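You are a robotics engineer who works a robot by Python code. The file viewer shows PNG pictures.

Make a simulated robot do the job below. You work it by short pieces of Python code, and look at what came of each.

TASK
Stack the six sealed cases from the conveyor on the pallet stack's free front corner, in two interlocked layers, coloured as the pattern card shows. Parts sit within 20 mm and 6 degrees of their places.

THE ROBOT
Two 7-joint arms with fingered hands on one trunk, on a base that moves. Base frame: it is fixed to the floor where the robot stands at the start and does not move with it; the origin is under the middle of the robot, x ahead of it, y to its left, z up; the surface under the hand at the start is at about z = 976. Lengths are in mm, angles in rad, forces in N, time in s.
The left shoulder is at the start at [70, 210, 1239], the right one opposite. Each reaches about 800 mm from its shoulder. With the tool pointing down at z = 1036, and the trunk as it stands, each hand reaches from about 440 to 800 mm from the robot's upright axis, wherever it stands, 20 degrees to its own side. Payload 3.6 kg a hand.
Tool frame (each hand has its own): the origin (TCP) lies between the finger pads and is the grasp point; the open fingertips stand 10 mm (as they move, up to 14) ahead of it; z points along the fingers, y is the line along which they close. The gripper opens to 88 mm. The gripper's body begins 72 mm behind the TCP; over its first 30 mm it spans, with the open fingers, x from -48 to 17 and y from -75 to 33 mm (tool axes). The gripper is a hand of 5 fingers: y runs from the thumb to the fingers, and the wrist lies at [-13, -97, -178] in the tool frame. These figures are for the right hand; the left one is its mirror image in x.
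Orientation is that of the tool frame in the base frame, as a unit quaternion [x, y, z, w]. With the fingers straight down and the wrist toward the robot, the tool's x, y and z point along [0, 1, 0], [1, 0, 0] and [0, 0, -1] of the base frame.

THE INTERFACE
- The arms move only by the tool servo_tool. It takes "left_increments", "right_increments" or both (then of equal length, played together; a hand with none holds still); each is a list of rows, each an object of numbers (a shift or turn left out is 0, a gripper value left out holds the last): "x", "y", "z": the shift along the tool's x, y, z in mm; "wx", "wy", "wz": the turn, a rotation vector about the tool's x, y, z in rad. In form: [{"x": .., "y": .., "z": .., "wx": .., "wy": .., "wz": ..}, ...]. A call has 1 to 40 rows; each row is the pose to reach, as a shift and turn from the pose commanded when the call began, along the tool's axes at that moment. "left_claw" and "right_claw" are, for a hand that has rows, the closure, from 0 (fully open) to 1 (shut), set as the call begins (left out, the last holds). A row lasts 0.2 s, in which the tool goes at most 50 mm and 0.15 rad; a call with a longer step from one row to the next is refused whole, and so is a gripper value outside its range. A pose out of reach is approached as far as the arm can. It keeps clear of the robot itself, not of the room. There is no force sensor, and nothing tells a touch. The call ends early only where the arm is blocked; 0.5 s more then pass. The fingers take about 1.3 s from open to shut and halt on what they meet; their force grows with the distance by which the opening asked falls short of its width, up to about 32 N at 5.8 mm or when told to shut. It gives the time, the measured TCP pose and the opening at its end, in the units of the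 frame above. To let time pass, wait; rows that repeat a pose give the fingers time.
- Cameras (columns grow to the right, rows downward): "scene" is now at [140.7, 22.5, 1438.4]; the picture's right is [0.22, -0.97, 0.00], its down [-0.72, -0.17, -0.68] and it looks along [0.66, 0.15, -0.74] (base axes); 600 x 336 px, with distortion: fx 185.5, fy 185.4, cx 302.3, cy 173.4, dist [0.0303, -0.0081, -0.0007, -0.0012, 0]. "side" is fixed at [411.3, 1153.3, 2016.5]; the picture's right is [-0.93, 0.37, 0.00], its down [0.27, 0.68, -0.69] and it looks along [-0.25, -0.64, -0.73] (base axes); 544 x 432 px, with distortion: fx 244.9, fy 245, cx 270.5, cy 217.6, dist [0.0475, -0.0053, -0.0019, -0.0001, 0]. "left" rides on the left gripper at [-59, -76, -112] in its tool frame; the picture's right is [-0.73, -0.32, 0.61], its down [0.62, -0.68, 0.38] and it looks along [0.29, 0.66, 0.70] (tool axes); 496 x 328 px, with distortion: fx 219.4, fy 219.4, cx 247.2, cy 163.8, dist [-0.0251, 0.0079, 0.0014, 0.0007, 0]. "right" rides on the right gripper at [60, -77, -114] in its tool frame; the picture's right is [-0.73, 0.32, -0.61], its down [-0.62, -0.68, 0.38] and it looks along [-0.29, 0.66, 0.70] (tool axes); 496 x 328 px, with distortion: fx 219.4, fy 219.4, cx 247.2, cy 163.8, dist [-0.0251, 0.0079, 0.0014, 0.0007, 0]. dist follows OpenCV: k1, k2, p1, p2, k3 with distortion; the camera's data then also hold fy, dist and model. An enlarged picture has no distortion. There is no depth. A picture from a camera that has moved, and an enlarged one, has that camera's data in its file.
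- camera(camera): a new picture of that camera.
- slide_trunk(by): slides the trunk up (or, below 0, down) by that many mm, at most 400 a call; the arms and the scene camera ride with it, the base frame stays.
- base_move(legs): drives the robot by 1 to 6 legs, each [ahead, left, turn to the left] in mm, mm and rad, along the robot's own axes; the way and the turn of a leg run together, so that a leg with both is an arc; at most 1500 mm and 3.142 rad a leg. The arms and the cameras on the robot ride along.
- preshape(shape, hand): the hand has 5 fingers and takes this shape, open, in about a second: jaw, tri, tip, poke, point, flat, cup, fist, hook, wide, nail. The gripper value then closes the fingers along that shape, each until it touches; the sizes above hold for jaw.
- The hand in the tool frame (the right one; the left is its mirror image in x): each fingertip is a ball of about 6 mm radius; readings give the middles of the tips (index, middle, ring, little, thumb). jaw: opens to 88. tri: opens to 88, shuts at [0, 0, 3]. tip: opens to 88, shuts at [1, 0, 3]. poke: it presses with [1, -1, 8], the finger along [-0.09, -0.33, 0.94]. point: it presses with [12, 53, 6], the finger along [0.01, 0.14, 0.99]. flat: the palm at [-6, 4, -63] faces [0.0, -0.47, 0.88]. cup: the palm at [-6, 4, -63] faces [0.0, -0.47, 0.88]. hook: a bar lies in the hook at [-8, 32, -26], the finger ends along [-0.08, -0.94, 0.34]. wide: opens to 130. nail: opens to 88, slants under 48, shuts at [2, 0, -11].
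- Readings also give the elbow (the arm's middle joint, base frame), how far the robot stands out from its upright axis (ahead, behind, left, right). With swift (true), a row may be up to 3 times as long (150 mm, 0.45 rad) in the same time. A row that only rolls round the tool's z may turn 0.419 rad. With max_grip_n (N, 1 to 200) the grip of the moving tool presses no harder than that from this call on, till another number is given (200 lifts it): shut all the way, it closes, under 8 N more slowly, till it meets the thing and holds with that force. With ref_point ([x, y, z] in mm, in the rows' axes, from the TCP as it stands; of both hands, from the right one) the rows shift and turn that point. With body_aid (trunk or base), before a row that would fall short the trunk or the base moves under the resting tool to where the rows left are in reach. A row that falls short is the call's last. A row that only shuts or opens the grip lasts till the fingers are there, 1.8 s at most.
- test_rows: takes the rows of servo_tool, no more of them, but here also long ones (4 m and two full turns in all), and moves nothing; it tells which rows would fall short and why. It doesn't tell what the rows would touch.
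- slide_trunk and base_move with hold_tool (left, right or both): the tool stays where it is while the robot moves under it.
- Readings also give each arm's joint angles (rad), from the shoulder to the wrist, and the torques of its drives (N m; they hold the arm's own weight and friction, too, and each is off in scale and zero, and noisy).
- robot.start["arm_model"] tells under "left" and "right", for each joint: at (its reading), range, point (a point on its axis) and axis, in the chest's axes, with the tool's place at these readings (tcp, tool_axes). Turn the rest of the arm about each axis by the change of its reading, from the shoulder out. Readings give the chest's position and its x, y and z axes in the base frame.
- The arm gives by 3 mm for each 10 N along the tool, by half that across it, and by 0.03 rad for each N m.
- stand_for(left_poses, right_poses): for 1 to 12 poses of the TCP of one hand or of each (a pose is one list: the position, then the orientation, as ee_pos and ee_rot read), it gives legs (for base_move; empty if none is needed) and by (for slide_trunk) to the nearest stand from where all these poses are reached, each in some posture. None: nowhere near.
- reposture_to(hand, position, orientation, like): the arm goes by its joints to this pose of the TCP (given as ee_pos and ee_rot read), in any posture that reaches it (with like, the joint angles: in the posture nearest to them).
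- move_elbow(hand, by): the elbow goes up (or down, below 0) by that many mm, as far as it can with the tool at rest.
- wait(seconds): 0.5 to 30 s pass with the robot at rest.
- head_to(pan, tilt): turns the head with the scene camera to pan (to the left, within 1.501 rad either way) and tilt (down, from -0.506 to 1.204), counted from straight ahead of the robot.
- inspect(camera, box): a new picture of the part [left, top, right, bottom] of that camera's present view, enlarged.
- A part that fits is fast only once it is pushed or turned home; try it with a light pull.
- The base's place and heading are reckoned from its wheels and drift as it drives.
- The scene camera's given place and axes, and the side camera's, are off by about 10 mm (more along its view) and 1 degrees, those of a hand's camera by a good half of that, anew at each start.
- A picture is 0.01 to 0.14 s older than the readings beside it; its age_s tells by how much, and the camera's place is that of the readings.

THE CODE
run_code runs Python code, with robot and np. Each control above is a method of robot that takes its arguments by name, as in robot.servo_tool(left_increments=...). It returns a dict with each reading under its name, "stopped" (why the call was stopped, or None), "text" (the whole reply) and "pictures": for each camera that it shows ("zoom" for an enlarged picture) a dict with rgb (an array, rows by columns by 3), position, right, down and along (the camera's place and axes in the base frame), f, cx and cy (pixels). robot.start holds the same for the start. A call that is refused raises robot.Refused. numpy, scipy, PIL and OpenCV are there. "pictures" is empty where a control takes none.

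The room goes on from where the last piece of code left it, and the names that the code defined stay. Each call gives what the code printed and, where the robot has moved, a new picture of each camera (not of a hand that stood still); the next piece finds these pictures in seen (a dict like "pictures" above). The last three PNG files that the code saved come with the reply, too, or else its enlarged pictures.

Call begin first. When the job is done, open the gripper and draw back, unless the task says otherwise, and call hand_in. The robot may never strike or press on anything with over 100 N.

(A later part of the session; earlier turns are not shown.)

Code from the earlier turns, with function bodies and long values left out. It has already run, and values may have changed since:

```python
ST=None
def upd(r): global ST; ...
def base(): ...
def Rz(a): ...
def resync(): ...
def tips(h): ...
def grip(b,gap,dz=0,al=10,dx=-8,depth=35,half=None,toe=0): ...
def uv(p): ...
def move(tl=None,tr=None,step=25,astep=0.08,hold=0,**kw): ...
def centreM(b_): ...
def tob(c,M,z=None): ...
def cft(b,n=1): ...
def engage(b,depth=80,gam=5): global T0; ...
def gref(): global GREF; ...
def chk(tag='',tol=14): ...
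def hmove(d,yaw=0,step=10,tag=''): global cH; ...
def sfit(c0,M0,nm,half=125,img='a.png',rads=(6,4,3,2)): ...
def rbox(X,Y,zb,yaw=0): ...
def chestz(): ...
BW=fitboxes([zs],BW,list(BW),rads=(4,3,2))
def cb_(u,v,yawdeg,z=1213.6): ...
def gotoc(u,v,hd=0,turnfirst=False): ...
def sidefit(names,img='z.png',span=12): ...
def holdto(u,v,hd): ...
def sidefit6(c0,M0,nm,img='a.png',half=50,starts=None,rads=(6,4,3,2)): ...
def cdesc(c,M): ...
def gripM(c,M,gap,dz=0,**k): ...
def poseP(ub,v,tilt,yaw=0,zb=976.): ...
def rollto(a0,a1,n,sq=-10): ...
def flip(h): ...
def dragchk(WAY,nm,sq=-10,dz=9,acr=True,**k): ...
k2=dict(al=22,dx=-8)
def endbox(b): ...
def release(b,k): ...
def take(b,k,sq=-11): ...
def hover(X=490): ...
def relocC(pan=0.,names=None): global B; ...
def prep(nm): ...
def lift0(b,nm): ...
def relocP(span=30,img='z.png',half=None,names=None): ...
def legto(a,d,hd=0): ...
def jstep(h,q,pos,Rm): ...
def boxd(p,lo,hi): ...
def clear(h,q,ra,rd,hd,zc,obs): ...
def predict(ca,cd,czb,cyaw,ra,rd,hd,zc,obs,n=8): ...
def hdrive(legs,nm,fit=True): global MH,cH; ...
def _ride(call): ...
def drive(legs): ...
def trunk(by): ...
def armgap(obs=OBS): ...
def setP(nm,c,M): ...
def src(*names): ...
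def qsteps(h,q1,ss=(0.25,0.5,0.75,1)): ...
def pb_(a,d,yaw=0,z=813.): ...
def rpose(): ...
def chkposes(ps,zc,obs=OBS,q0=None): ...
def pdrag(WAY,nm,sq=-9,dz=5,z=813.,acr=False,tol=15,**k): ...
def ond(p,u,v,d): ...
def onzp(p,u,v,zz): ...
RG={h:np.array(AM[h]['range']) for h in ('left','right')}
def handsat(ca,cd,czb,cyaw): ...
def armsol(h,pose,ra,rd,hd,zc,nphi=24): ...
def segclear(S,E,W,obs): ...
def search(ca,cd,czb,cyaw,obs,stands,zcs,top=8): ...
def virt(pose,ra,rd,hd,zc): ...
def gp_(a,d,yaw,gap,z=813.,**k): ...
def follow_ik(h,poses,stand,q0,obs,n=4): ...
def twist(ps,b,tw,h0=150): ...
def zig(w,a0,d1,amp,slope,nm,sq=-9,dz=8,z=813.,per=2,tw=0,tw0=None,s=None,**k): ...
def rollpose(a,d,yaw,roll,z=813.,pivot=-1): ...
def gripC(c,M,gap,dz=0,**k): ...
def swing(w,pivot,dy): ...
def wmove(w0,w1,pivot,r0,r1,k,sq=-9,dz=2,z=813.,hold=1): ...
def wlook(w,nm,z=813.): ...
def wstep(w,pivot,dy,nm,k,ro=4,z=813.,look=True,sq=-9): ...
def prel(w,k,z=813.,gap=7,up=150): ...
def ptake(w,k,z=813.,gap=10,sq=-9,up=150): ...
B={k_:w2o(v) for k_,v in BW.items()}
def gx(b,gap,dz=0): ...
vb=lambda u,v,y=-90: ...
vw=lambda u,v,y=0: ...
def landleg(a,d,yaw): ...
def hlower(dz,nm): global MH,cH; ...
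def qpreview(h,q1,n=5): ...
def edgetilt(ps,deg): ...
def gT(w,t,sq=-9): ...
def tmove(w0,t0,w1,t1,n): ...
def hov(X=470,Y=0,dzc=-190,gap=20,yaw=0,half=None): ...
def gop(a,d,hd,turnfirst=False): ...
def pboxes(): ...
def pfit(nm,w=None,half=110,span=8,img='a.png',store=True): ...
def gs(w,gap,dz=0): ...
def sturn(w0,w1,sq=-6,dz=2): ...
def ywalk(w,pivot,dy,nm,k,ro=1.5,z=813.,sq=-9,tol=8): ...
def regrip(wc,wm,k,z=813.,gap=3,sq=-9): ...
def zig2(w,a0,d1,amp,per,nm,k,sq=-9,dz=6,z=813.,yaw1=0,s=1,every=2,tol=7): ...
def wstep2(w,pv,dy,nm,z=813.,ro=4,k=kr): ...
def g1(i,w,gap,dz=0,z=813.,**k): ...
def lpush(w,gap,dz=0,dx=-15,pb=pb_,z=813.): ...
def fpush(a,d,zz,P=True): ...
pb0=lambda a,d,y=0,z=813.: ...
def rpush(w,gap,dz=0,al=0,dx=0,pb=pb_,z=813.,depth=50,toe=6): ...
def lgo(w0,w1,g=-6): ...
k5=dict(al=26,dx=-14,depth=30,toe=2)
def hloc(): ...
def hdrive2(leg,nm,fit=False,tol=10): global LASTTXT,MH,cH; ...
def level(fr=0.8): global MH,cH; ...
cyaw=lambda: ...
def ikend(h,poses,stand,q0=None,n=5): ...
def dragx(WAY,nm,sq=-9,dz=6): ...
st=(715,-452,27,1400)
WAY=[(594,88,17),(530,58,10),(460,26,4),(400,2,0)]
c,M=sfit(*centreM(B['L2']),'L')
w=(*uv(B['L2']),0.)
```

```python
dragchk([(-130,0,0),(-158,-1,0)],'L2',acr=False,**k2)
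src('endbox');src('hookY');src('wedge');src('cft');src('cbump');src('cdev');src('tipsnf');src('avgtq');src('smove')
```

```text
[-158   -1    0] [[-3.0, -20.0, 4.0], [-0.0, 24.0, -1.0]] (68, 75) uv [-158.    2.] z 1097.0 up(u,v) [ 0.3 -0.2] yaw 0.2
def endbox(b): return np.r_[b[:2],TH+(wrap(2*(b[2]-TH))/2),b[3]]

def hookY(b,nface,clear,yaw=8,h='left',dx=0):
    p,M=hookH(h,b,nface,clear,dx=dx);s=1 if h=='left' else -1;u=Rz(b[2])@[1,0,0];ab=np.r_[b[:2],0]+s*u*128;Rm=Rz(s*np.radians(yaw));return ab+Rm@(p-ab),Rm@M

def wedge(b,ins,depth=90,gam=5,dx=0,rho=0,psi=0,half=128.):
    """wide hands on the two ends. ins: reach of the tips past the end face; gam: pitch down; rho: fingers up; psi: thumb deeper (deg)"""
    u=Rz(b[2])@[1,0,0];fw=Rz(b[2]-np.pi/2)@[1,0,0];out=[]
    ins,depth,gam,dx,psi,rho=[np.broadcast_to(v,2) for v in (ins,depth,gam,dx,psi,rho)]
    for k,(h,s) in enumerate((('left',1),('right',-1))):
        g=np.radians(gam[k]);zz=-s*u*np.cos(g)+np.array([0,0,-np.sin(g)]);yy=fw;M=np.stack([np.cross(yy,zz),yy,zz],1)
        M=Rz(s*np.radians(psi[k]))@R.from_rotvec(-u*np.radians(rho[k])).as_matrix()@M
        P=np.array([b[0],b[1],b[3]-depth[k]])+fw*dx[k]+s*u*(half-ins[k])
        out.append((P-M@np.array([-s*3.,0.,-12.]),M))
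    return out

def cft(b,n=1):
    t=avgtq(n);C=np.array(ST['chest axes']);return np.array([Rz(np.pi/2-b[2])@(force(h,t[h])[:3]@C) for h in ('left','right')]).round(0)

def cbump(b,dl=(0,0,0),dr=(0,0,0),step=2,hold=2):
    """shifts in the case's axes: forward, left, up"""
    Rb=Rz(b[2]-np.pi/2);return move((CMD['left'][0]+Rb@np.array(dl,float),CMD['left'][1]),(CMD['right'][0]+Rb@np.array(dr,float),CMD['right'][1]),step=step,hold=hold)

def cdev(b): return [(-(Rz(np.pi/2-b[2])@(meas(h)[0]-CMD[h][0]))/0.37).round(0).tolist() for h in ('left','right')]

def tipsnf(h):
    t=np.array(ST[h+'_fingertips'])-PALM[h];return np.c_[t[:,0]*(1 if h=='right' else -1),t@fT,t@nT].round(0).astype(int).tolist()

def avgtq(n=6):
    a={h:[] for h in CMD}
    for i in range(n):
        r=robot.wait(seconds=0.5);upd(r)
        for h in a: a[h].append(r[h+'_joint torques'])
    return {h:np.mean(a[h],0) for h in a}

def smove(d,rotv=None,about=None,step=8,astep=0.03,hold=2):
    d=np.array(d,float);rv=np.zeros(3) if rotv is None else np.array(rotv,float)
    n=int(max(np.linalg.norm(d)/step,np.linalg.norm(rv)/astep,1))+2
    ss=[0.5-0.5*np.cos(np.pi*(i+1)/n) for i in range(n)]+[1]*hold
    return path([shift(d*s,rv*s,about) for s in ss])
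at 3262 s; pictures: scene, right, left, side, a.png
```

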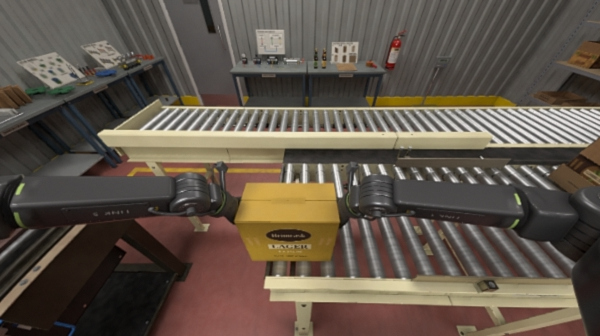

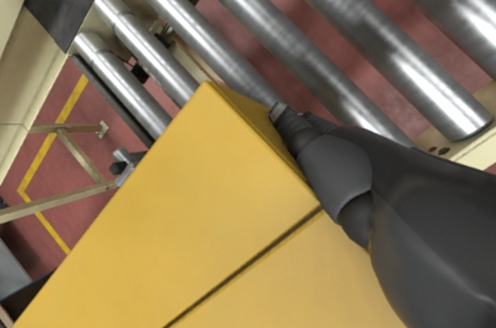

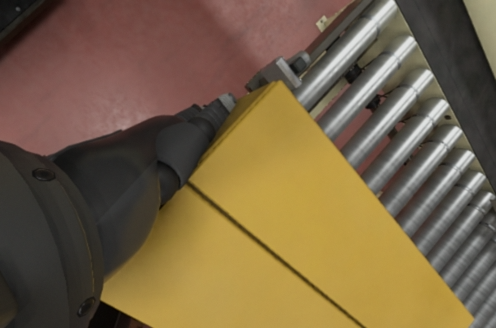

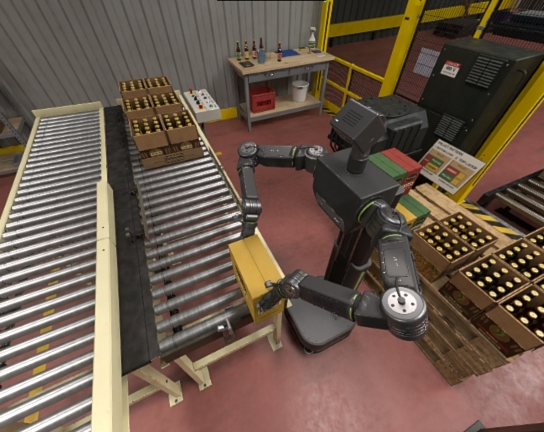

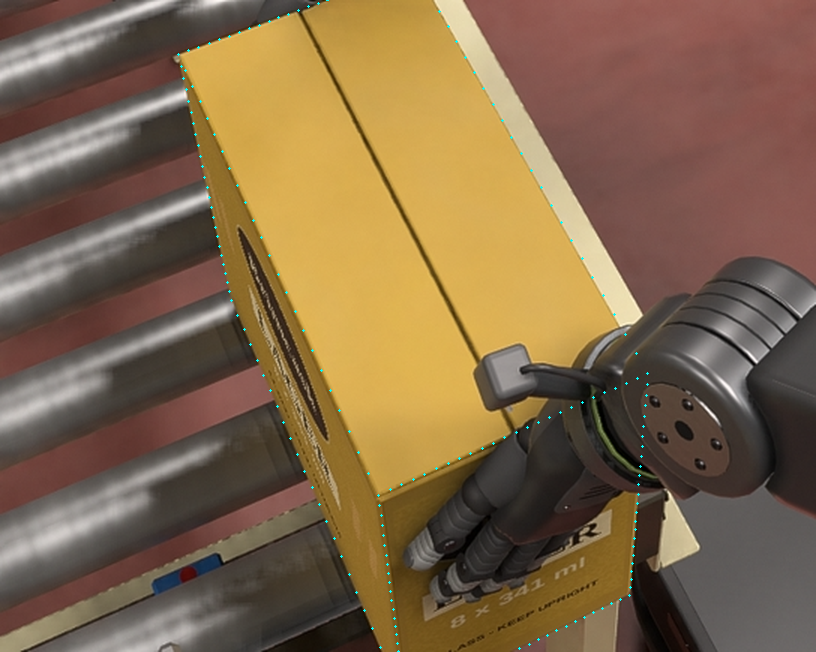

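```python
release(cb_(-158,0,0),k2);resync();sidefit(['L2'])
bH=prep('L2')
```

```text
L2 (83, 89) [-156.    2.] 0.2
S (82, 84) rob [ 480.9   42.5 1093.6] tilt [ 0. -0.] yaw 0.5 pal [  507.9 -1061.2  1093.6] -179.1 L [[178, -18, -14], [178, 30, -14]] R [[-167, -77, 149], [-185, 63, 153]]
[-157.7    0.8] [1.257, 0.965, -2.089, 1.653, -1.761, 0.246, -0.766] [1.286, 0.949, -2.131, 1.632, -2.169, -0.744, -1.431] 1407.3
at 3276 s; pictures: scene, right, left, side, z.png, a.png
```

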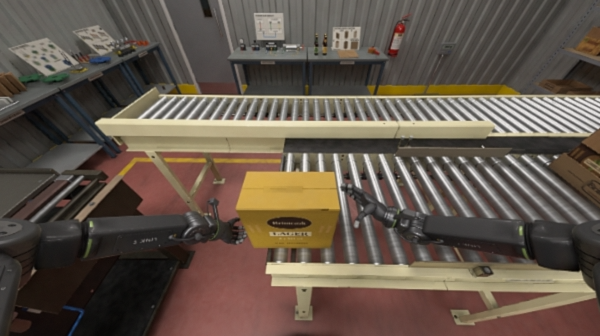

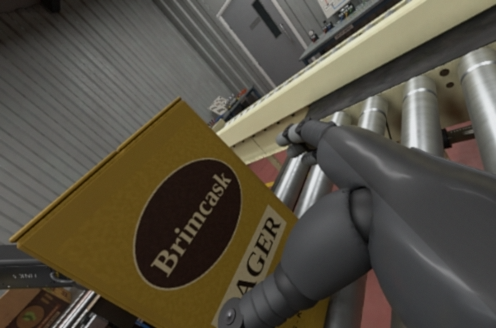

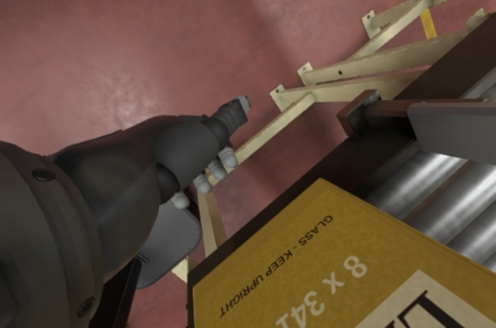

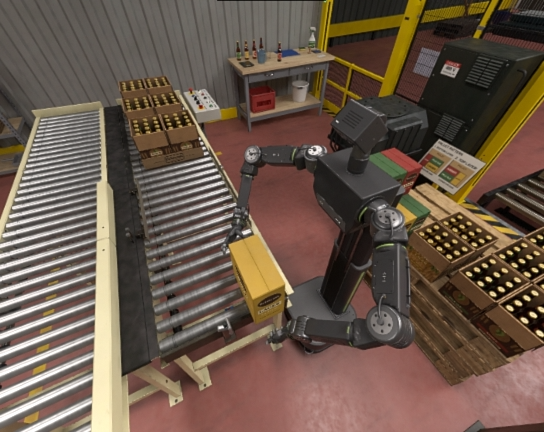

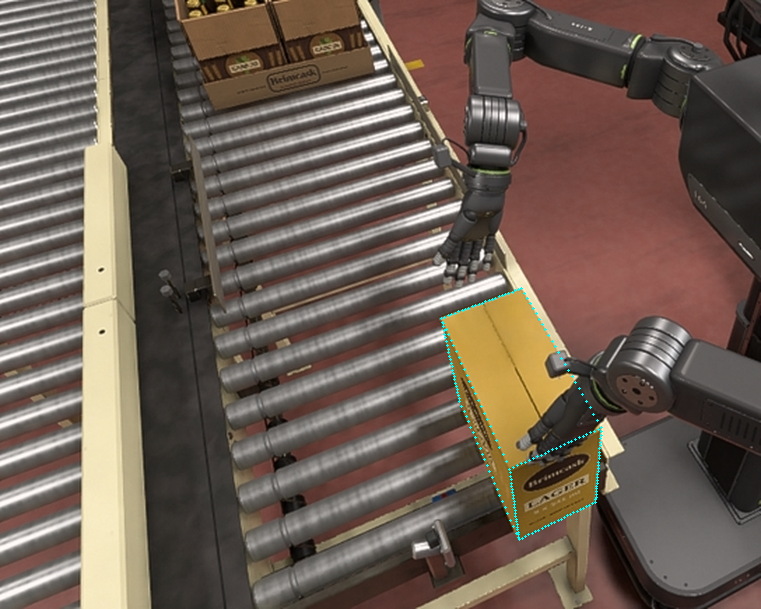

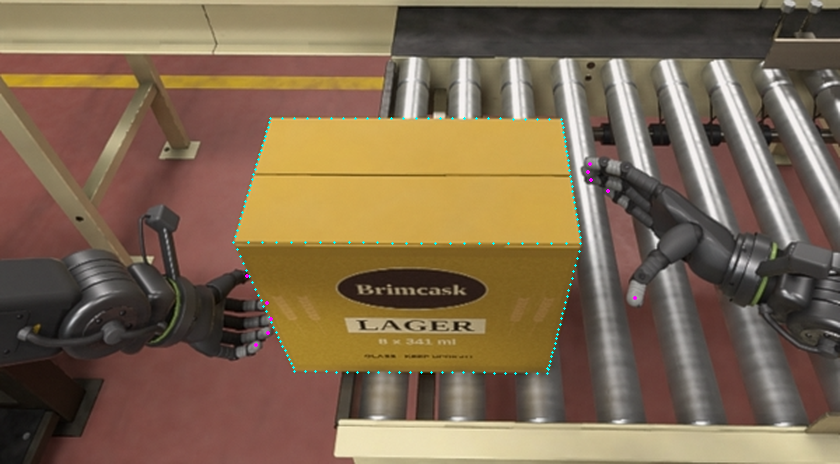

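```python
upd(robot.move_elbow(hand='left',by=-110.));upd(robot.move_elbow(hand='right',by=-40.));resync()
print(ST['left_joint angles'],ST['right_joint angles'],chestz())
c,M=sfit(*centreM(bH),'L');bH=tob(c,M,1213.6)
engage(bH)
```

```text
[0.4, 0.918, -0.885, 1.653, -1.958, 0.752, -1.066] [0.984, 1.009, -1.7, 1.628, -2.51, -0.606, -1.215] 1405.8
S (80, 84) rob [ 481.2   42.5 1093.6] tilt [ 0.1 -0. ] yaw 0.5 pal [  507.8 -1061.4  1093.6] -179.2 L [[178, -18, -13], [178, 31, -14]] R [[-166, -77, 149], [-186, 63, 153]]
fingers in [-2. -0.  2.]
fingers on -5 [-8. -1.  3.]
palm on 2 [ 4. -5. -4.]
thumb on 4 [-10.   6.   3.]
hook on -15 [[4.0, -9.0, 23.0], [-5.0, 9.0, 1.0]] [[0.0, -11.0, 23.0], [-7.0, 8.0, 5.0]] [[12, 46, 30], [-3, 49, 35], [-19, 43, 34], [-33, 31, 26], [46, 46, 7]]
at 3312 s; pictures: scene, right, left, side, a.png
```

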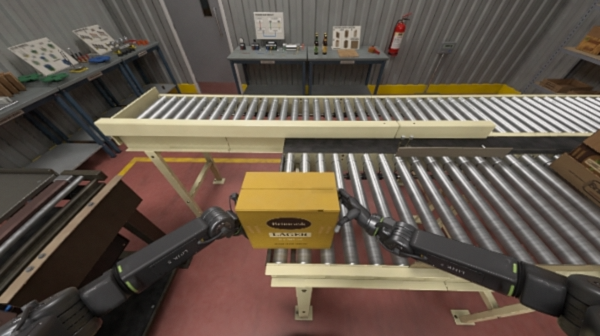

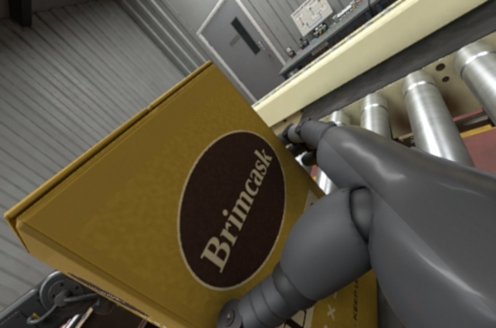

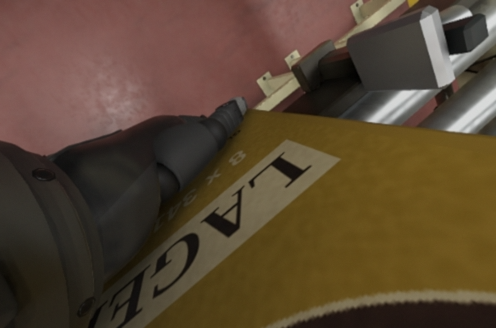

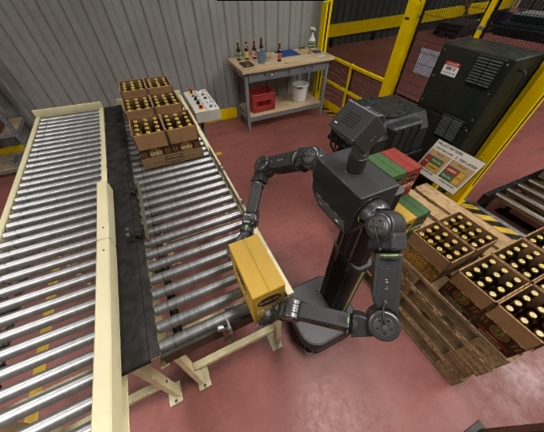

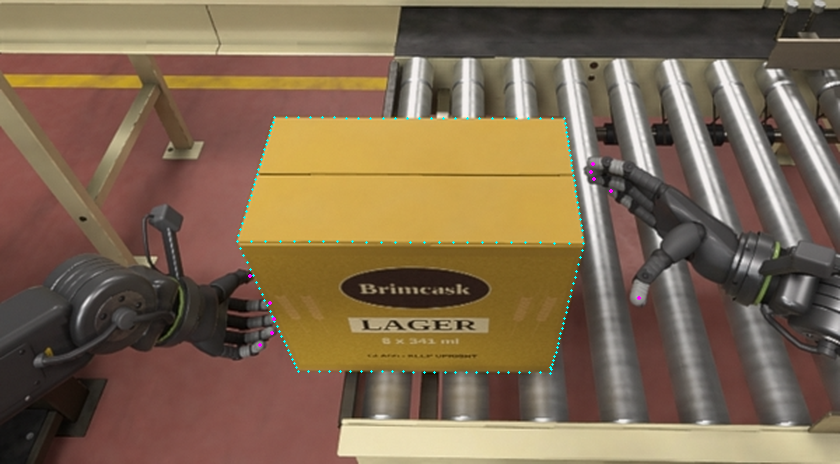

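```python
cH,MH=c,M
OBA={'open':([462,10,576],[1200,420,820]),'top':([-62,4,813],[197,263,1050]),'stack':([0,0,576],[396,262,813]),'ped':([-900,285,0],[-232,950,1075])}
res=[]
for cy in (65,75,85):
  for ra in (620,680,740,800):
    for hd in (45,55,65,75):
        zc=1405-(976-813)
        c1,o=predict(322,60,813,cy,ra,-340,hd,zc,OBA,n=4)
        res.append((min(o[0][2],o[1][2]),cy,ra,hd,c1,o))
for cy in (65,75,85):
    for r in sorted([r for r in res if r[1]==cy],key=lambda r:-r[0])[:4]: print(r[:5],'\n   ',r[5][0],'\n   ',r[5][1])
print(RG)
```

```text
(0.3, 65, 680, 75, [449.0, -294.0, -310.0]) 
    ('l', [0.66, -0.1, -1.14, 1.16, -2.55, 0.96, -0.65], 0.3, {'open': 225, 'top': 124, 'stack': 170, 'ped': 627}, [386.0, -419.0, 1012.0], [297.0, -142.0, 984.0]) 
    ('r', [0.7, 1.43, -1.56, 1.34, -2.53, -1.11, -1.05], 0.3, {'open': 96, 'top': 289, 'stack': 159, 'ped': 717}, [704.0, 184.0, 1187.0], [538.0, 285.0, 968.0])
(0.25, 65, 740, 75, [507.0, -278.0, -310.0]) 
    ('l', [0.78, -0.15, -1.09, 0.9, -2.37, 0.87, -0.85], 0.25, {'open': 225, 'top': 124, 'stack': 170, 'ped': 627}, [426.0, -398.0, 1040.0], [297.0, -142.0, 984.0]) 
    ('r', [0.82, 1.3, -1.58, 1.22, -2.58, -1.04, -0.96], 0.29, {'open': 96, 'top': 289, 'stack': 159, 'ped': 717}, [727.0, 181.0, 1166.0], [538.0, 285.0, 968.0])
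(0.2, 65, 800, 65, [602.0, -161.0, -310.0]) 
    ('l', [0.83, 0.04, -1.0, 0.88, -2.25, 0.85, -0.92], 0.44, {'open': 225, 'top': 124, 'stack': 170, 'ped': 627}, [440.0, -389.0, 1048.0], [297.0, -142.0, 984.0]) 
    ('r', [1.09, 0.85, -1.76, 0.86, -2.66, -1.04, -0.79], 0.2, {'open': 96, 'top': 289, 'stack': 159, 'ped': 717}, [742.0, 156.0, 1134.0], [538.0, 285.0, 968.0])
(0.19, 65, 740, 65, [548.0, -186.0, -310.0]) 
    ('l', [0.71, 0.1, -1.04, 1.17, -2.44, 0.92, -0.68], 0.43, {'open': 225, 'top': 124, 'stack': 170, 'ped': 627}, [395.0, -415.0, 1020.0], [297.0, -142.0, 984.0]) 
    ('r', [1.03, 1.05, -1.71, 1.1, -2.68, -1.01, -0.86], 0.19, {'open': 96, 'top': 289, 'stack': 159, 'ped': 717}, [740.0, 173.0, 1147.0], [538.0, 285.0, 968.0])
(0.12, 75, 740, 75, [507.0, -278.0, -310.0]) 
    ('l', [0.69, -0.12, -1.08, 1.08, -2.63, 0.93, -0.52], 0.23, {'open': 206, 'top': 147, 'stack': 170, 'ped': 656}, [442.0, -412.0, 1018.0], [333.0, -143.0, 984.0]) 
    ('r', [0.95, 1.12, -1.68, 0.88, -2.72, -1.29, -0.78], 0.12, {'open': 96, 'top': 251, 'stack': 140, 'ped': 675}, [674.0, 170.0, 1146.0], [495.0, 319.0, 968.0])
(0.11, 75, 800, 45, [621.0, 55.0, -310.0]) 
    ('l', [0.52, 0.52, -0.8, 1.49, -2.57, 0.96, -0.32], 0.29, {'open': 206, 'top': 147, 'stack': 170, 'ped': 656}, [400.0, -426.0, 1013.0], [333.0, -143.0, 984.0]) 
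    ('r', [1.19, 0.15, -1.96, 0.19, -2.74, -1.23, -0.54], 0.11, {'open': 125, 'top': 290, 'stack': 181, 'ped': 719}, [716.0, 69.0, 1117.0], [539.0, 269.0, 998.0])
(0.08, 75, 680, 75, [449.0, -294.0, -310.0]) 
    ('l', [0.56, -0.1, -1.12, 1.28, -2.79, 1.03, -0.39], 0.08, {'open': 206, 'top': 147, 'stack': 170, 'ped': 656}, [408.0, -425.0, 994.0], [333.0, -143.0, 984.0]) 
    ('r', [0.85, 1.29, -1.65, 1.07, -2.71, -1.29, -0.87], 0.12, {'open': 96, 'top': 251, 'stack': 140, 'ped': 675}, [663.0, 181.0, 1165.0], [495.0, 319.0, 968.0])
(0.08, 75, 740, 65, [548.0, -186.0, -310.0]) 
    ('l', [0.62, 0.09, -1.01, 1.3, -2.68, 0.99, -0.4], 0.19, {'open': 206, 'top': 147, 'stack': 170, 'ped': 656}, [414.0, -423.0, 1002.0], [333.0, -143.0, 984.0]) 
    ('r', [1.09, 0.82, -1.8, 0.66, -2.76, -1.33, -0.7], 0.08, {'open': 96, 'top': 251, 'stack': 140, 'ped': 675}, [673.0, 151.0, 1129.0], [495.0, 319.0, 968.0])
(0.08, 85, 800, 45, [621.0, 55.0, -310.0]) 
    ('l', [0.44, 0.47, -0.75, 1.58, -2.79, 1.07, -0.09], 0.08, {'open': 188, 'top': 170, 'stack': 167, 'ped': 681}, [421.0, -425.0, 996.0], [368.0, -138.0, 984.0]) 
    ('r', [1.22, 0.13, -2.0, 0.19, -2.78, -1.26, -0.52], 0.09, {'open': 142, 'top': 277, 'stack': 187, 'ped': 706}, [710.0, 68.0, 1125.0], [527.0, 267.0, 1014.0])
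(0.0, 85, 800, 55, [621.0, -53.0, -310.0]) 
    ('l', [0.56, 0.27, -0.87, 1.4, -2.78, 1.04, -0.19], 0.09, {'open': 188, 'top': 170, 'stack': 167, 'ped': 681}, [445.0, -420.0, 998.0], [368.0, -138.0, 984.0]) 
    ('r', [1.19, 0.31, -1.94, 0.19, -2.77, -1.36, -0.54], 0.0, {'open': 131, 'top': 257, 'stack': 169, 'ped': 685}, [681.0, 86.0, 1120.0], [505.0, 289.0, 1004.0])
(-0.05, 85, 800, 65, [602.0, -161.0, -310.0]) 
    ('l', [0.66, 0.06, -0.96, 1.19, -2.75, 0.98, -0.28], 0.11, {'open': 188, 'top': 170, 'stack': 167, 'ped': 681}, [470.0, -411.0, 1010.0], [368.0, -138.0, 984.0]) 
    ('r', [1.13, 0.51, -1.87, 0.19, -2.77, -1.46, -0.56], -0.05, {'open': 121, 'top': 240, 'stack': 154, 'ped': 666}, [653.0, 100.0, 1115.0], [486.0, 308.0, 994.0])
(-0.07, 85, 740, 45, [578.0, 13.0, -310.0]) 
    ('l', [0.35, 0.41, -0.77, 1.72, -2.93, 1.16, 0.01], -0.07, {'open': 188, 'top': 170, 'stack': 167, 'ped': 681}, [388.0, -430.0, 978.0], [368.0, -138.0, 984.0]) 
    ('r', [1.19, 0.2, -1.98, 0.19, -2.8, -1.41, -0.54], -0.03, {'open': 130, 'top': 253, 'stack': 166, 'ped': 681}, [668.0, 80.0, 1119.0], [502.0, 291.0, 1003.0])
{'left': array([[-1.15,  2.97],
       [-0.4 ,  2.57],
       [-2.57,  2.57],
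       [ 0.03,  2.51],
       [-2.86,  2.86],
       [-1.41,  1.41],
       [-3.  ,  3.  ]]), 'right': array([[-1.15,  2.97],
       [-0.4 ,  2.57],
       [-2.57,  2.57],
       [ 0.03,  2.51],
       [-2.86,  2.86],
       [-1.41,  1.41],
       [-3.  ,  3.  ]])}
at 3312 s; pictures: none, as the robot has not moved
```

```python
res=[]
for cy,cd in ((55,44),(60,51),(65,57)):
  for ra in (660,700,740):
    for hd in (55,60,65,70):
        for zc in (1242,1200):
            c1,o=predict(328,cd,813,cy,ra,-345,hd,zc,OBA,n=3)
            res.append((min(o[0][2],o[1][2]),cy,ra,hd,zc,c1,o))
for cy in (55,60,65):
    for r in sorted([r for r in res if r[1]==cy],key=lambda r:-r[0])[:7]: print(r[:6],r[6][0][1],r[6][1][1],r[6][0][3]['top'],r[6][1][3]['open'])
```

```text
(0.43, 55, 660, 70, 1242, [445.0, -252.0, -310.0]) [0.67, 0.03, -1.13, 1.26, -2.41, 0.97, -0.79] [0.58, 1.51, -1.5, 1.62, -2.33, -0.95, -1.3] 118 96
(0.42, 55, 660, 65, 1242, [465.0, -212.0, -310.0]) [0.64, 0.13, -1.1, 1.36, -2.44, 0.98, -0.72] [0.69, 1.41, -1.52, 1.6, -2.44, -0.87, -1.22] 118 96
(0.41, 55, 700, 70, 1242, [483.0, -238.0, -310.0]) [0.74, 0.01, -1.11, 1.11, -2.3, 0.93, -0.91] [0.65, 1.43, -1.48, 1.58, -2.36, -0.87, -1.25] 118 96
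(0.41, 55, 740, 70, 1200, [520.0, -225.0, -268.0]) [0.84, 0.02, -1.07, 1.07, -2.2, 0.99, -0.97] [0.78, 1.43, -1.46, 1.63, -2.41, -0.72, -1.14] 118 96
(0.4, 55, 700, 65, 1242, [502.0, -195.0, -310.0]) [0.71, 0.13, -1.08, 1.23, -2.33, 0.94, -0.84] [0.76, 1.32, -1.52, 1.54, -2.46, -0.8, -1.17] 118 96
(0.39, 55, 740, 65, 1242, [538.0, -178.0, -310.0]) [0.78, 0.1, -1.05, 1.06, -2.21, 0.91, -0.98] [0.84, 1.23, -1.55, 1.46, -2.48, -0.75, -1.13] 118 96
(0.38, 55, 700, 70, 1200, [483.0, -238.0, -268.0]) [0.78, 0.04, -1.1, 1.25, -2.3, 1.03, -0.83] [0.69, 1.53, -1.45, 1.69, -2.37, -0.8, -1.2] 118 96
(0.35, 60, 700, 70, 1242, [485.0, -245.0, -310.0]) [0.7, 0.01, -1.1, 1.17, -2.42, 0.94, -0.76] [0.75, 1.37, -1.54, 1.43, -2.51, -0.95, -1.08] 123 96
(0.33, 60, 660, 70, 1242, [447.0, -259.0, -310.0]) [0.63, 0.02, -1.13, 1.3, -2.53, 0.99, -0.65] [0.67, 1.45, -1.54, 1.49, -2.49, -1.01, -1.14] 123 96
(0.32, 60, 660, 70, 1200, [447.0, -259.0, -268.0]) [0.68, 0.04, -1.12, 1.42, -2.51, 1.1, -0.59] [0.72, 1.56, -1.51, 1.61, -2.52, -0.95, -1.07] 123 96
(0.32, 60, 740, 70, 1242, [523.0, -231.0, -310.0]) [0.78, -0.02, -1.08, 1.0, -2.3, 0.89, -0.9] [0.83, 1.28, -1.56, 1.35, -2.54, -0.9, -1.03] 123 96
(0.31, 60, 700, 70, 1200, [485.0, -245.0, -268.0]) [0.74, 0.04, -1.09, 1.3, -2.41, 1.05, -0.69] [0.8, 1.47, -1.51, 1.55, -2.55, -0.88, -1.02] 123 96
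(0.28, 60, 660, 65, 1242, [468.0, -219.0, -310.0]) [0.6, 0.11, -1.09, 1.4, -2.56, 1.0, -0.59] [0.79, 1.35, -1.58, 1.46, -2.58, -0.95, -1.06] 123 96
(0.28, 60, 740, 70, 1200, [523.0, -231.0, -268.0]) [0.81, 0.02, -1.07, 1.14, -2.31, 1.0, -0.81] [0.9, 1.37, -1.54, 1.48, -2.58, -0.82, -0.96] 123 96
(0.23, 65, 700, 70, 1242, [487.0, -251.0, -310.0]) [0.67, -0.0, -1.09, 1.21, -2.54, 0.96, -0.62] [0.84, 1.3, -1.6, 1.27, -2.63, -1.05, -0.95] 130 96
(0.22, 65, 740, 70, 1242, [525.0, -237.0, -310.0]) [0.74, -0.02, -1.07, 1.06, -2.42, 0.9, -0.74] [0.92, 1.2, -1.63, 1.18, -2.64, -1.02, -0.9] 130 96
(0.21, 65, 660, 70, 1242, [449.0, -264.0, -310.0]) [0.59, -0.0, -1.12, 1.34, -2.65, 1.01, -0.53] [0.76, 1.39, -1.59, 1.34, -2.61, -1.1, -1.01] 130 96
(0.21, 65, 660, 70, 1200, [449.0, -264.0, -268.0]) [0.64, 0.02, -1.11, 1.46, -2.62, 1.13, -0.47] [0.81, 1.49, -1.55, 1.47, -2.65, -1.03, -0.93] 130 96
(0.18, 65, 700, 70, 1200, [487.0, -251.0, -268.0]) [0.71, 0.02, -1.09, 1.34, -2.53, 1.07, -0.56] [0.91, 1.39, -1.57, 1.4, -2.68, -0.98, -0.88] 130 96
(0.18, 65, 740, 65, 1242, [543.0, -190.0, -310.0]) [0.71, 0.09, -1.04, 1.18, -2.45, 0.93, -0.66] [1.02, 1.07, -1.7, 1.11, -2.68, -1.02, -0.86] 130 96
(0.17, 65, 660, 65, 1242, [471.0, -224.0, -310.0]) [0.56, 0.09, -1.07, 1.43, -2.67, 1.03, -0.47] [0.89, 1.28, -1.64, 1.3, -2.69, -1.06, -0.94] 130 96
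at 3312 s; pictures: none, as the robot has not moved
```

```python
cH,MH=lift0(bH,'L')
gref();chk('lifted')
```

```text
[[1.0, -15.0, 31.0], [-1.0, 14.0, -0.0]]
[[1.0, -21.0, 32.0], [-2.0, 17.0, 6.0]]
[[2.0, -23.0, 32.0], [-2.0, 18.0, 12.0]] [[-2.0, -26.0, 33.0], [-1.0, 16.0, 17.0]]
[[3.0, -22.0, 31.0], [-3.0, 16.0, 13.0]] [[-1.0, -24.0, 35.0], [-3.0, 11.0, 13.0]]
[[4.0, -22.0, 31.0], [-3.0, 14.0, 14.0]] [[-0.0, -25.0, 31.0], [1.0, 10.0, 17.0]]
S (80, 84) rob [ 481.2   43.8 1110.5] tilt [ 1.5 -1. ] yaw -0.9 pal [  509.1 -1061.4  1110.5] 179.5 L [[104, -28, 2], [100, 29, 1]] R [[-120, -68, 151], [-129, 73, 152]]
lifted [[-0.0, -25.0, 31.0], [1.0, 10.0, 17.0]] [(0, 0, 1.0), (0, 0, 1.0)] [45, 49, 43, 27] [0.46, 0.81, -0.9, 1.78, -2.14, 0.89, -0.82] [0.72, 0.99, -1.37, 1.87, -2.22, -0.3, -1.61]
at 3324 s; pictures: scene, right, left, side, a.png
```

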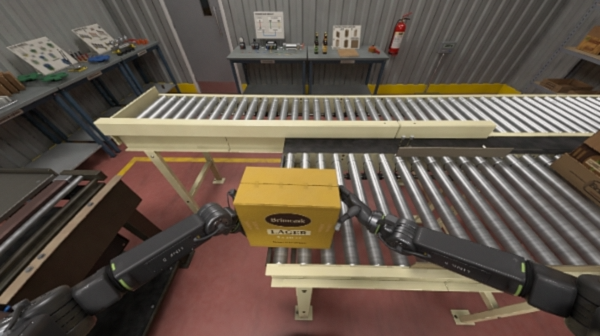

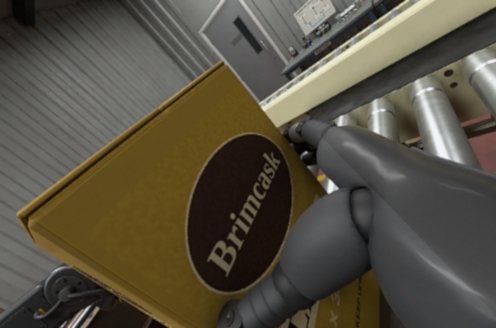

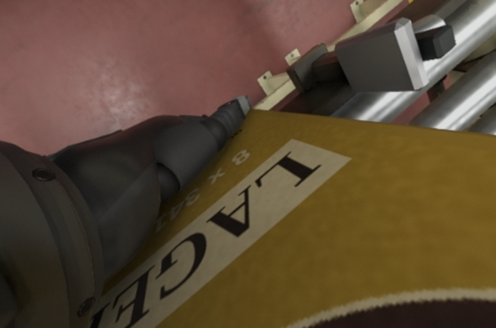

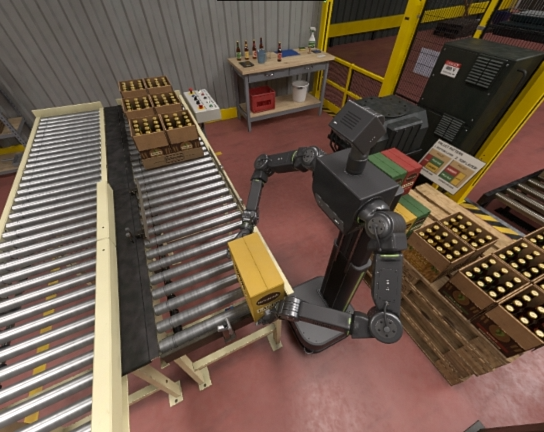

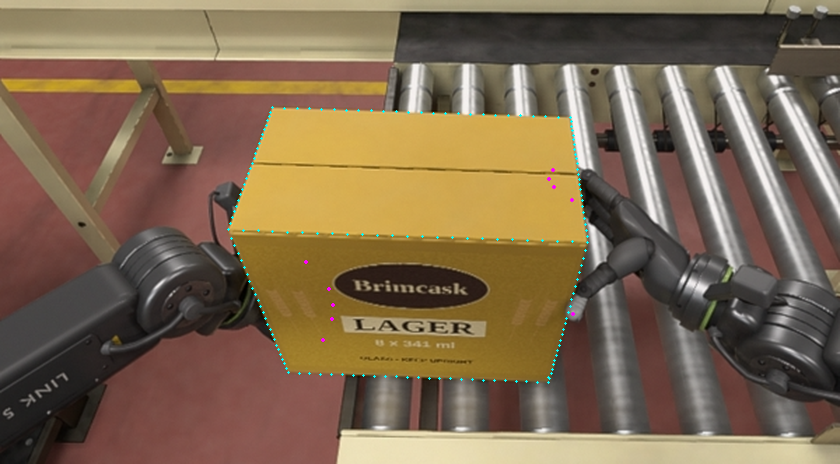

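```python
hmove([0,0,28],tag='up');hmove([0,0,22],tag='up')
cH,MH=sfit(cH,MH,'L')
print('lowest left tip',tips('left')[:,2].min())
rt=Rz(base()[2])@np.array([0,-1.,0])
hmove(rt*70,np.radians(-3),tag='right');hmove(rt*70,np.radians(-3),tag='right')
cH,MH=sfit(cH,MH,'L')
```

```text
up [[-4.0, -24.0, 33.0], [-5.0, 12.0, 14.0]] [(0, 0, 1.0), (1, 0, 0.99)] [45, 49, 43, 27] [0.49, 0.84, -0.87, 1.85, -2.12, 0.94, -0.78] [0.71, 1.03, -1.3, 1.95, -2.17, -0.23, -1.64]
up [[-1.0, -27.0, 35.0], [-2.0, 9.0, 11.0]] [(0, 0, 0.98), (1, -1, 1.0)] [45, 49, 43, 27] [0.51, 0.87, -0.85, 1.9, -2.1, 0.99, -0.76] [0.72, 1.05, -1.25, 2.0, -2.13, -0.17, -1.65]
S (79, 84) rob [ 481.2   45.  1161. ] tilt [ 1.4 -0.8] yaw -1.0 pal [  510.3 -1061.5  1161. ] 179.3 L [[105, -29, 1], [102, 30, 0]] R [[-121, -69, 153], [-130, 72, 154]]
lowest left tip 1035.4032524421307
right [[-5.0, -19.0, 33.0], [-5.0, 12.0, 14.0]] [(1, 1, 0.99), (2, 1, 0.98)] [45, 49, 43, 27] [0.58, 0.68, -0.93, 1.85, -2.21, 1.07, -0.69] [0.79, 1.24, -1.38, 2.0, -2.27, -0.34, -1.44]
right [[-4.0, -26.0, 36.0], [1.0, 19.0, 17.0]] [(1, 2, 0.99), (2, 1, 0.98)] [44, 49, 43, 26] [0.65, 0.49, -1.0, 1.76, -2.3, 1.11, -0.65] [0.79, 1.39, -1.42, 1.95, -2.38, -0.49, -1.29]
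S (81, 84) rob [ 481.9  -97.7 1159.9] tilt [ 1.  -1.3] yaw -7.0 pal [  367.6 -1063.   1159.9] 173.3 L [[107, -26, 2], [102, 32, 1]] R [[-122, -68, 152], [-131, 73, 153]]
at 3332 s; pictures: scene, right, left, side, a.png
```

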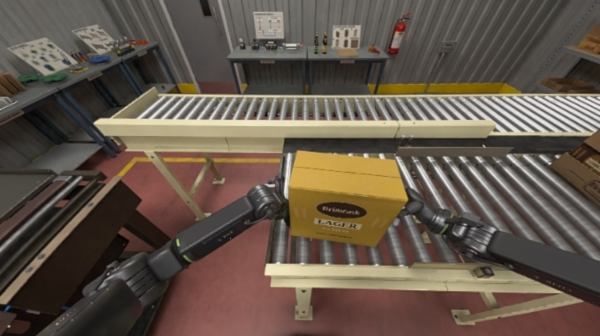

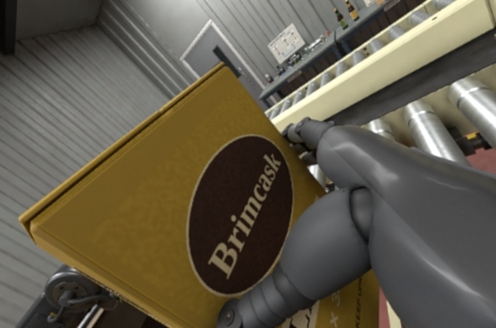

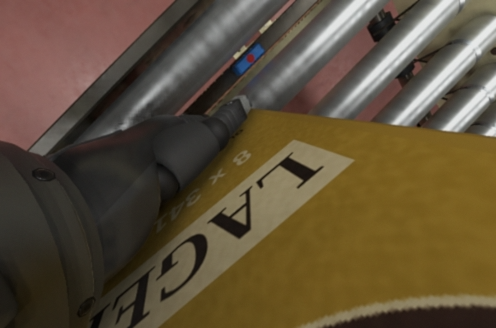

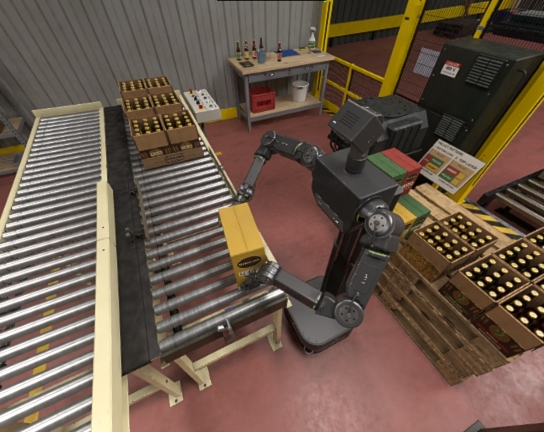

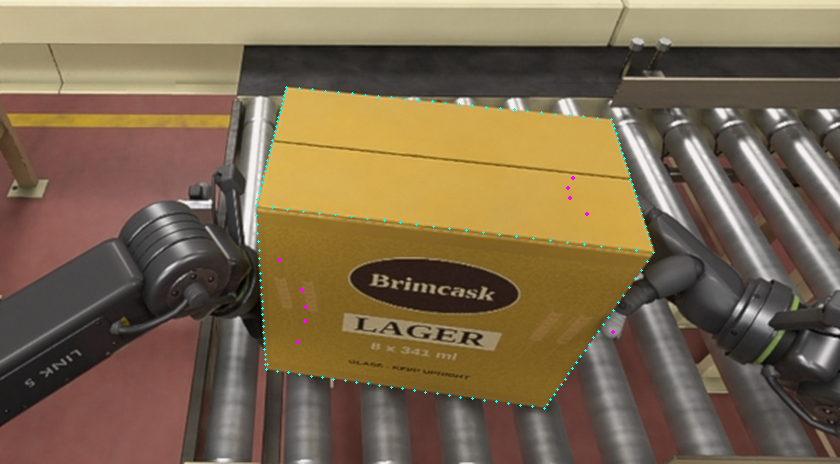

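```python
hmove(rt*65,np.radians(-2),tag='right');hmove(rt*65,np.radians(-2),tag='right')
cH,MH=sfit(cH,MH,'L')
print(rpose(),chestz(),landleg(328,47,57),tips('left')[:,2].min())
print(cft(tob(cH,MH),2))
```

```text
right [[-9.0, -21.0, 39.0], [1.0, 16.0, 16.0]] [(2, 3, 0.99), (4, 0, 0.98)] [44, 49, 43, 26] [0.71, 0.32, -1.06, 1.63, -2.35, 1.13, -0.63] [0.78, 1.48, -1.43, 1.84, -2.48, -0.65, -1.14]
right [[-7.0, -21.0, 36.0], [-1.0, 16.0, 19.0]] [(4, 5, 0.94), (5, -1, 0.98)] [46, 49, 43, 27] [0.79, 0.15, -1.14, 1.46, -2.36, 1.09, -0.6] [0.77, 1.54, -1.44, 1.71, -2.55, -0.79, -1.02]
S (69, 104) rob [ 484.2 -230.7 1157.5] tilt [ 1.5 -0.2] yaw -12.8 pal [  234.6 -1066.2  1157.5] 167.6 L [[111, -22, 5], [105, 35, 4]] R [[-117, -70, 151], [-129, 72, 152]]
(np.float64(462.33193832420403), np.float64(-580.5142346037733), np.float64(-179.6427167205583)) 1406.0 (array([-242.22,  241.91]), np.float64(-1.9296829946257095), array([ 702.73, -336.79]), np.float64(69.79459188922263)) 1035.4210129861037
[[ 20. -41.  35.]
 [ -8.   9.  14.]]
at 3338 s; pictures: scene, right, left, side, a.png
```

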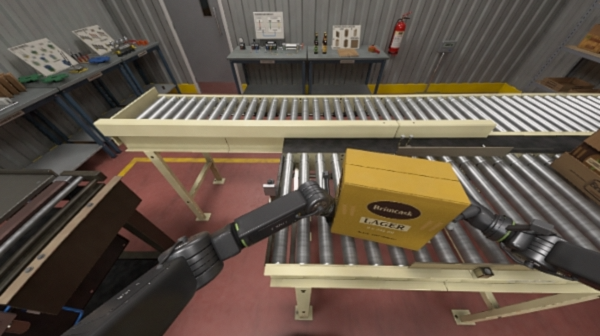

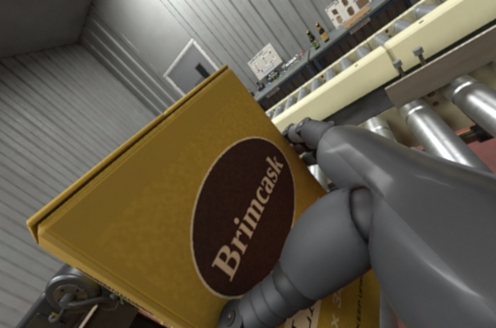

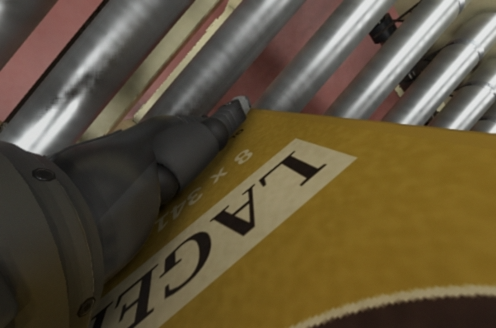

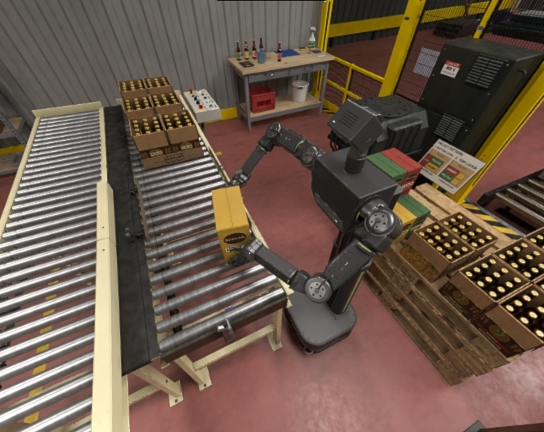

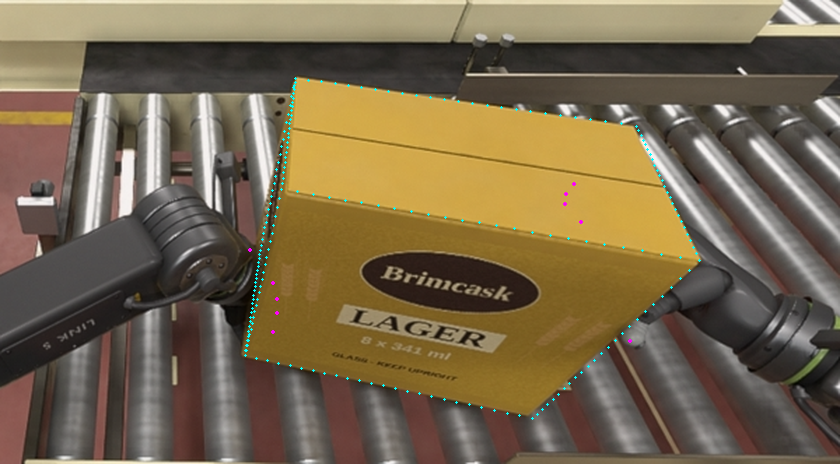

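```python
hmove([0,0,15],tag='up');gref()
HOLD=True;BW.pop('L2',None);B.pop('L2',None)
for i in range(3): hdrive2([-28,90,0],'L')
print(rpose());cH,MH=sfit(cH,MH,'L');chk()
```

```text
up [[-14.0, -18.0, 41.0], [-8.0, 23.0, 16.0]] [(3, 4, 0.98), (5, -1, 0.98)] [45, 49, 43, 27] [0.84, 0.16, -1.18, 1.49, -2.32, 1.1, -0.55] [0.78, 1.57, -1.42, 1.74, -2.56, -0.78, -0.99]
[-28  90   0] dt 5.1 None hands [[-3.0, -0.0, 2.0], [-4.0, -1.0, 1.0]] [(1, 1, 0.99), (0, 0, 0.99)]
[-28  90   0] dt 5.3 None hands [[2.0, 0.0, 1.0], [3.0, 3.0, 2.0]] [(2, 1, 0.97), (0, -1, 0.99)]
[-28  90   0] dt 5.0 None hands [[-1.0, -1.0, 1.0], [-0.0, -2.0, 2.0]] [(2, 2, 0.99), (1, -1, 1.0)]
(np.float64(727.317432421698), np.float64(-491.9782085019254), np.float64(-179.12705470494055))
S (79, 101) rob [ 484.  -227.4 1177. ] tilt [ 1.3 -1.3] yaw -12.1 pal [ 507.3 -979.3 1177. ] 168.7 L [[105, -24, 1], [102, 32, 0]] R [[-119, -70, 156], [-130, 73, 157]]
 [[-14.0, -18.0, 41.0], [-8.0, 23.0, 16.0]] [(2, 2, 0.99), (1, -1, 1.0)] [45, 49, 43, 28] [0.85, 0.17, -1.18, 1.5, -2.32, 1.11, -0.55] [0.79, 1.58, -1.41, 1.75, -2.56, -0.77, -0.98]
at 3354 s; pictures: scene, right, left, side, a.png
```

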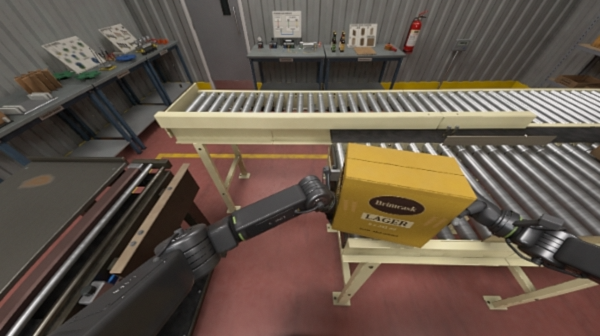

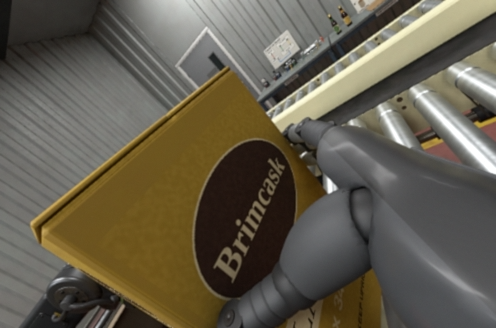

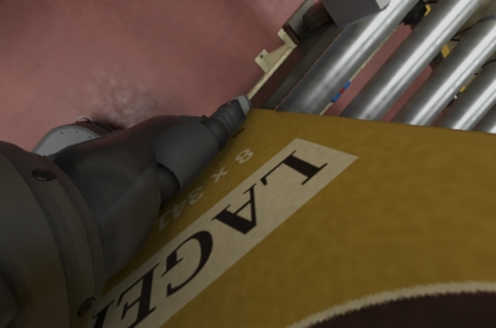

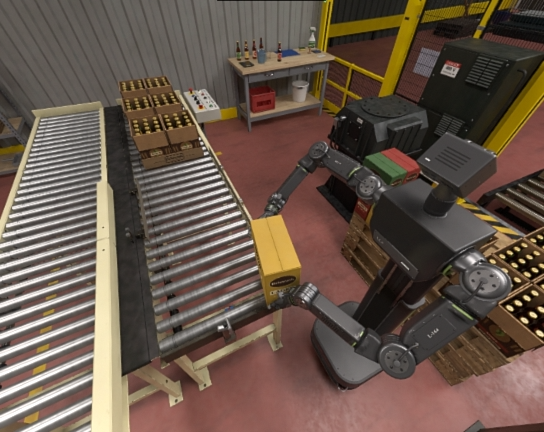

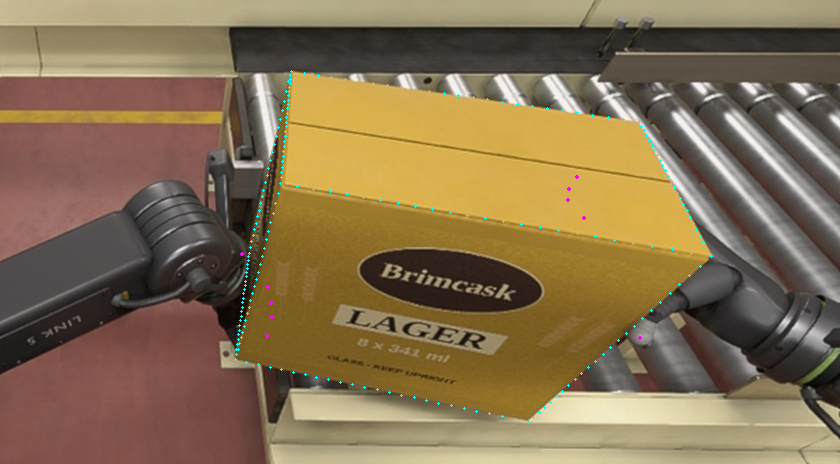

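```python
for i in range(3): hdrive2([0,0,-np.radians(22)],'L')
print(rpose());cH,MH=sfit(cH,MH,'L');chk()
```

```text
[ 0.    0.   -0.38] dt 6.1 None hands [[-0.0, -0.0, 3.0], [-1.0, 0.0, 2.0]] [(3, 3, 0.97), (1, -1, 0.98)]
[ 0.    0.   -0.38] dt 6.4 None hands [[2.0, 3.0, 4.0], [1.0, 1.0, 3.0]] [(3, 3, 0.96), (2, -1, 0.99)]
[ 0.    0.   -0.38] dt 6.9 None hands [[-1.0, -2.0, 2.0], [-0.0, -1.0, 2.0]] [(5, 5, 0.96), (4, -2, 0.95)]
(np.float64(729.6384981272222), np.float64(-491.72790071011855), np.float64(115.55575665014563))
S (82, 95) rob [ 485.8 -228.4 1183.1] tilt [ 1.4 -2.4] yaw -11.6 pal [ 192.9 -495.2 1183.1] 103.9 L [[106, -25, 2], [102, 31, 2]] R [[-118, -67, 158], [-128, 76, 160]]
 [[-14.0, -18.0, 40.0], [-8.0, 23.0, 16.0]] [(5, 5, 0.96), (4, -2, 0.95)] [46, 49, 43, 28] [0.86, 0.17, -1.18, 1.51, -2.32, 1.13, -0.54] [0.79, 1.59, -1.4, 1.76, -2.57, -0.76, -0.96]
at 3374 s; pictures: scene, right, left, side, a.png
```

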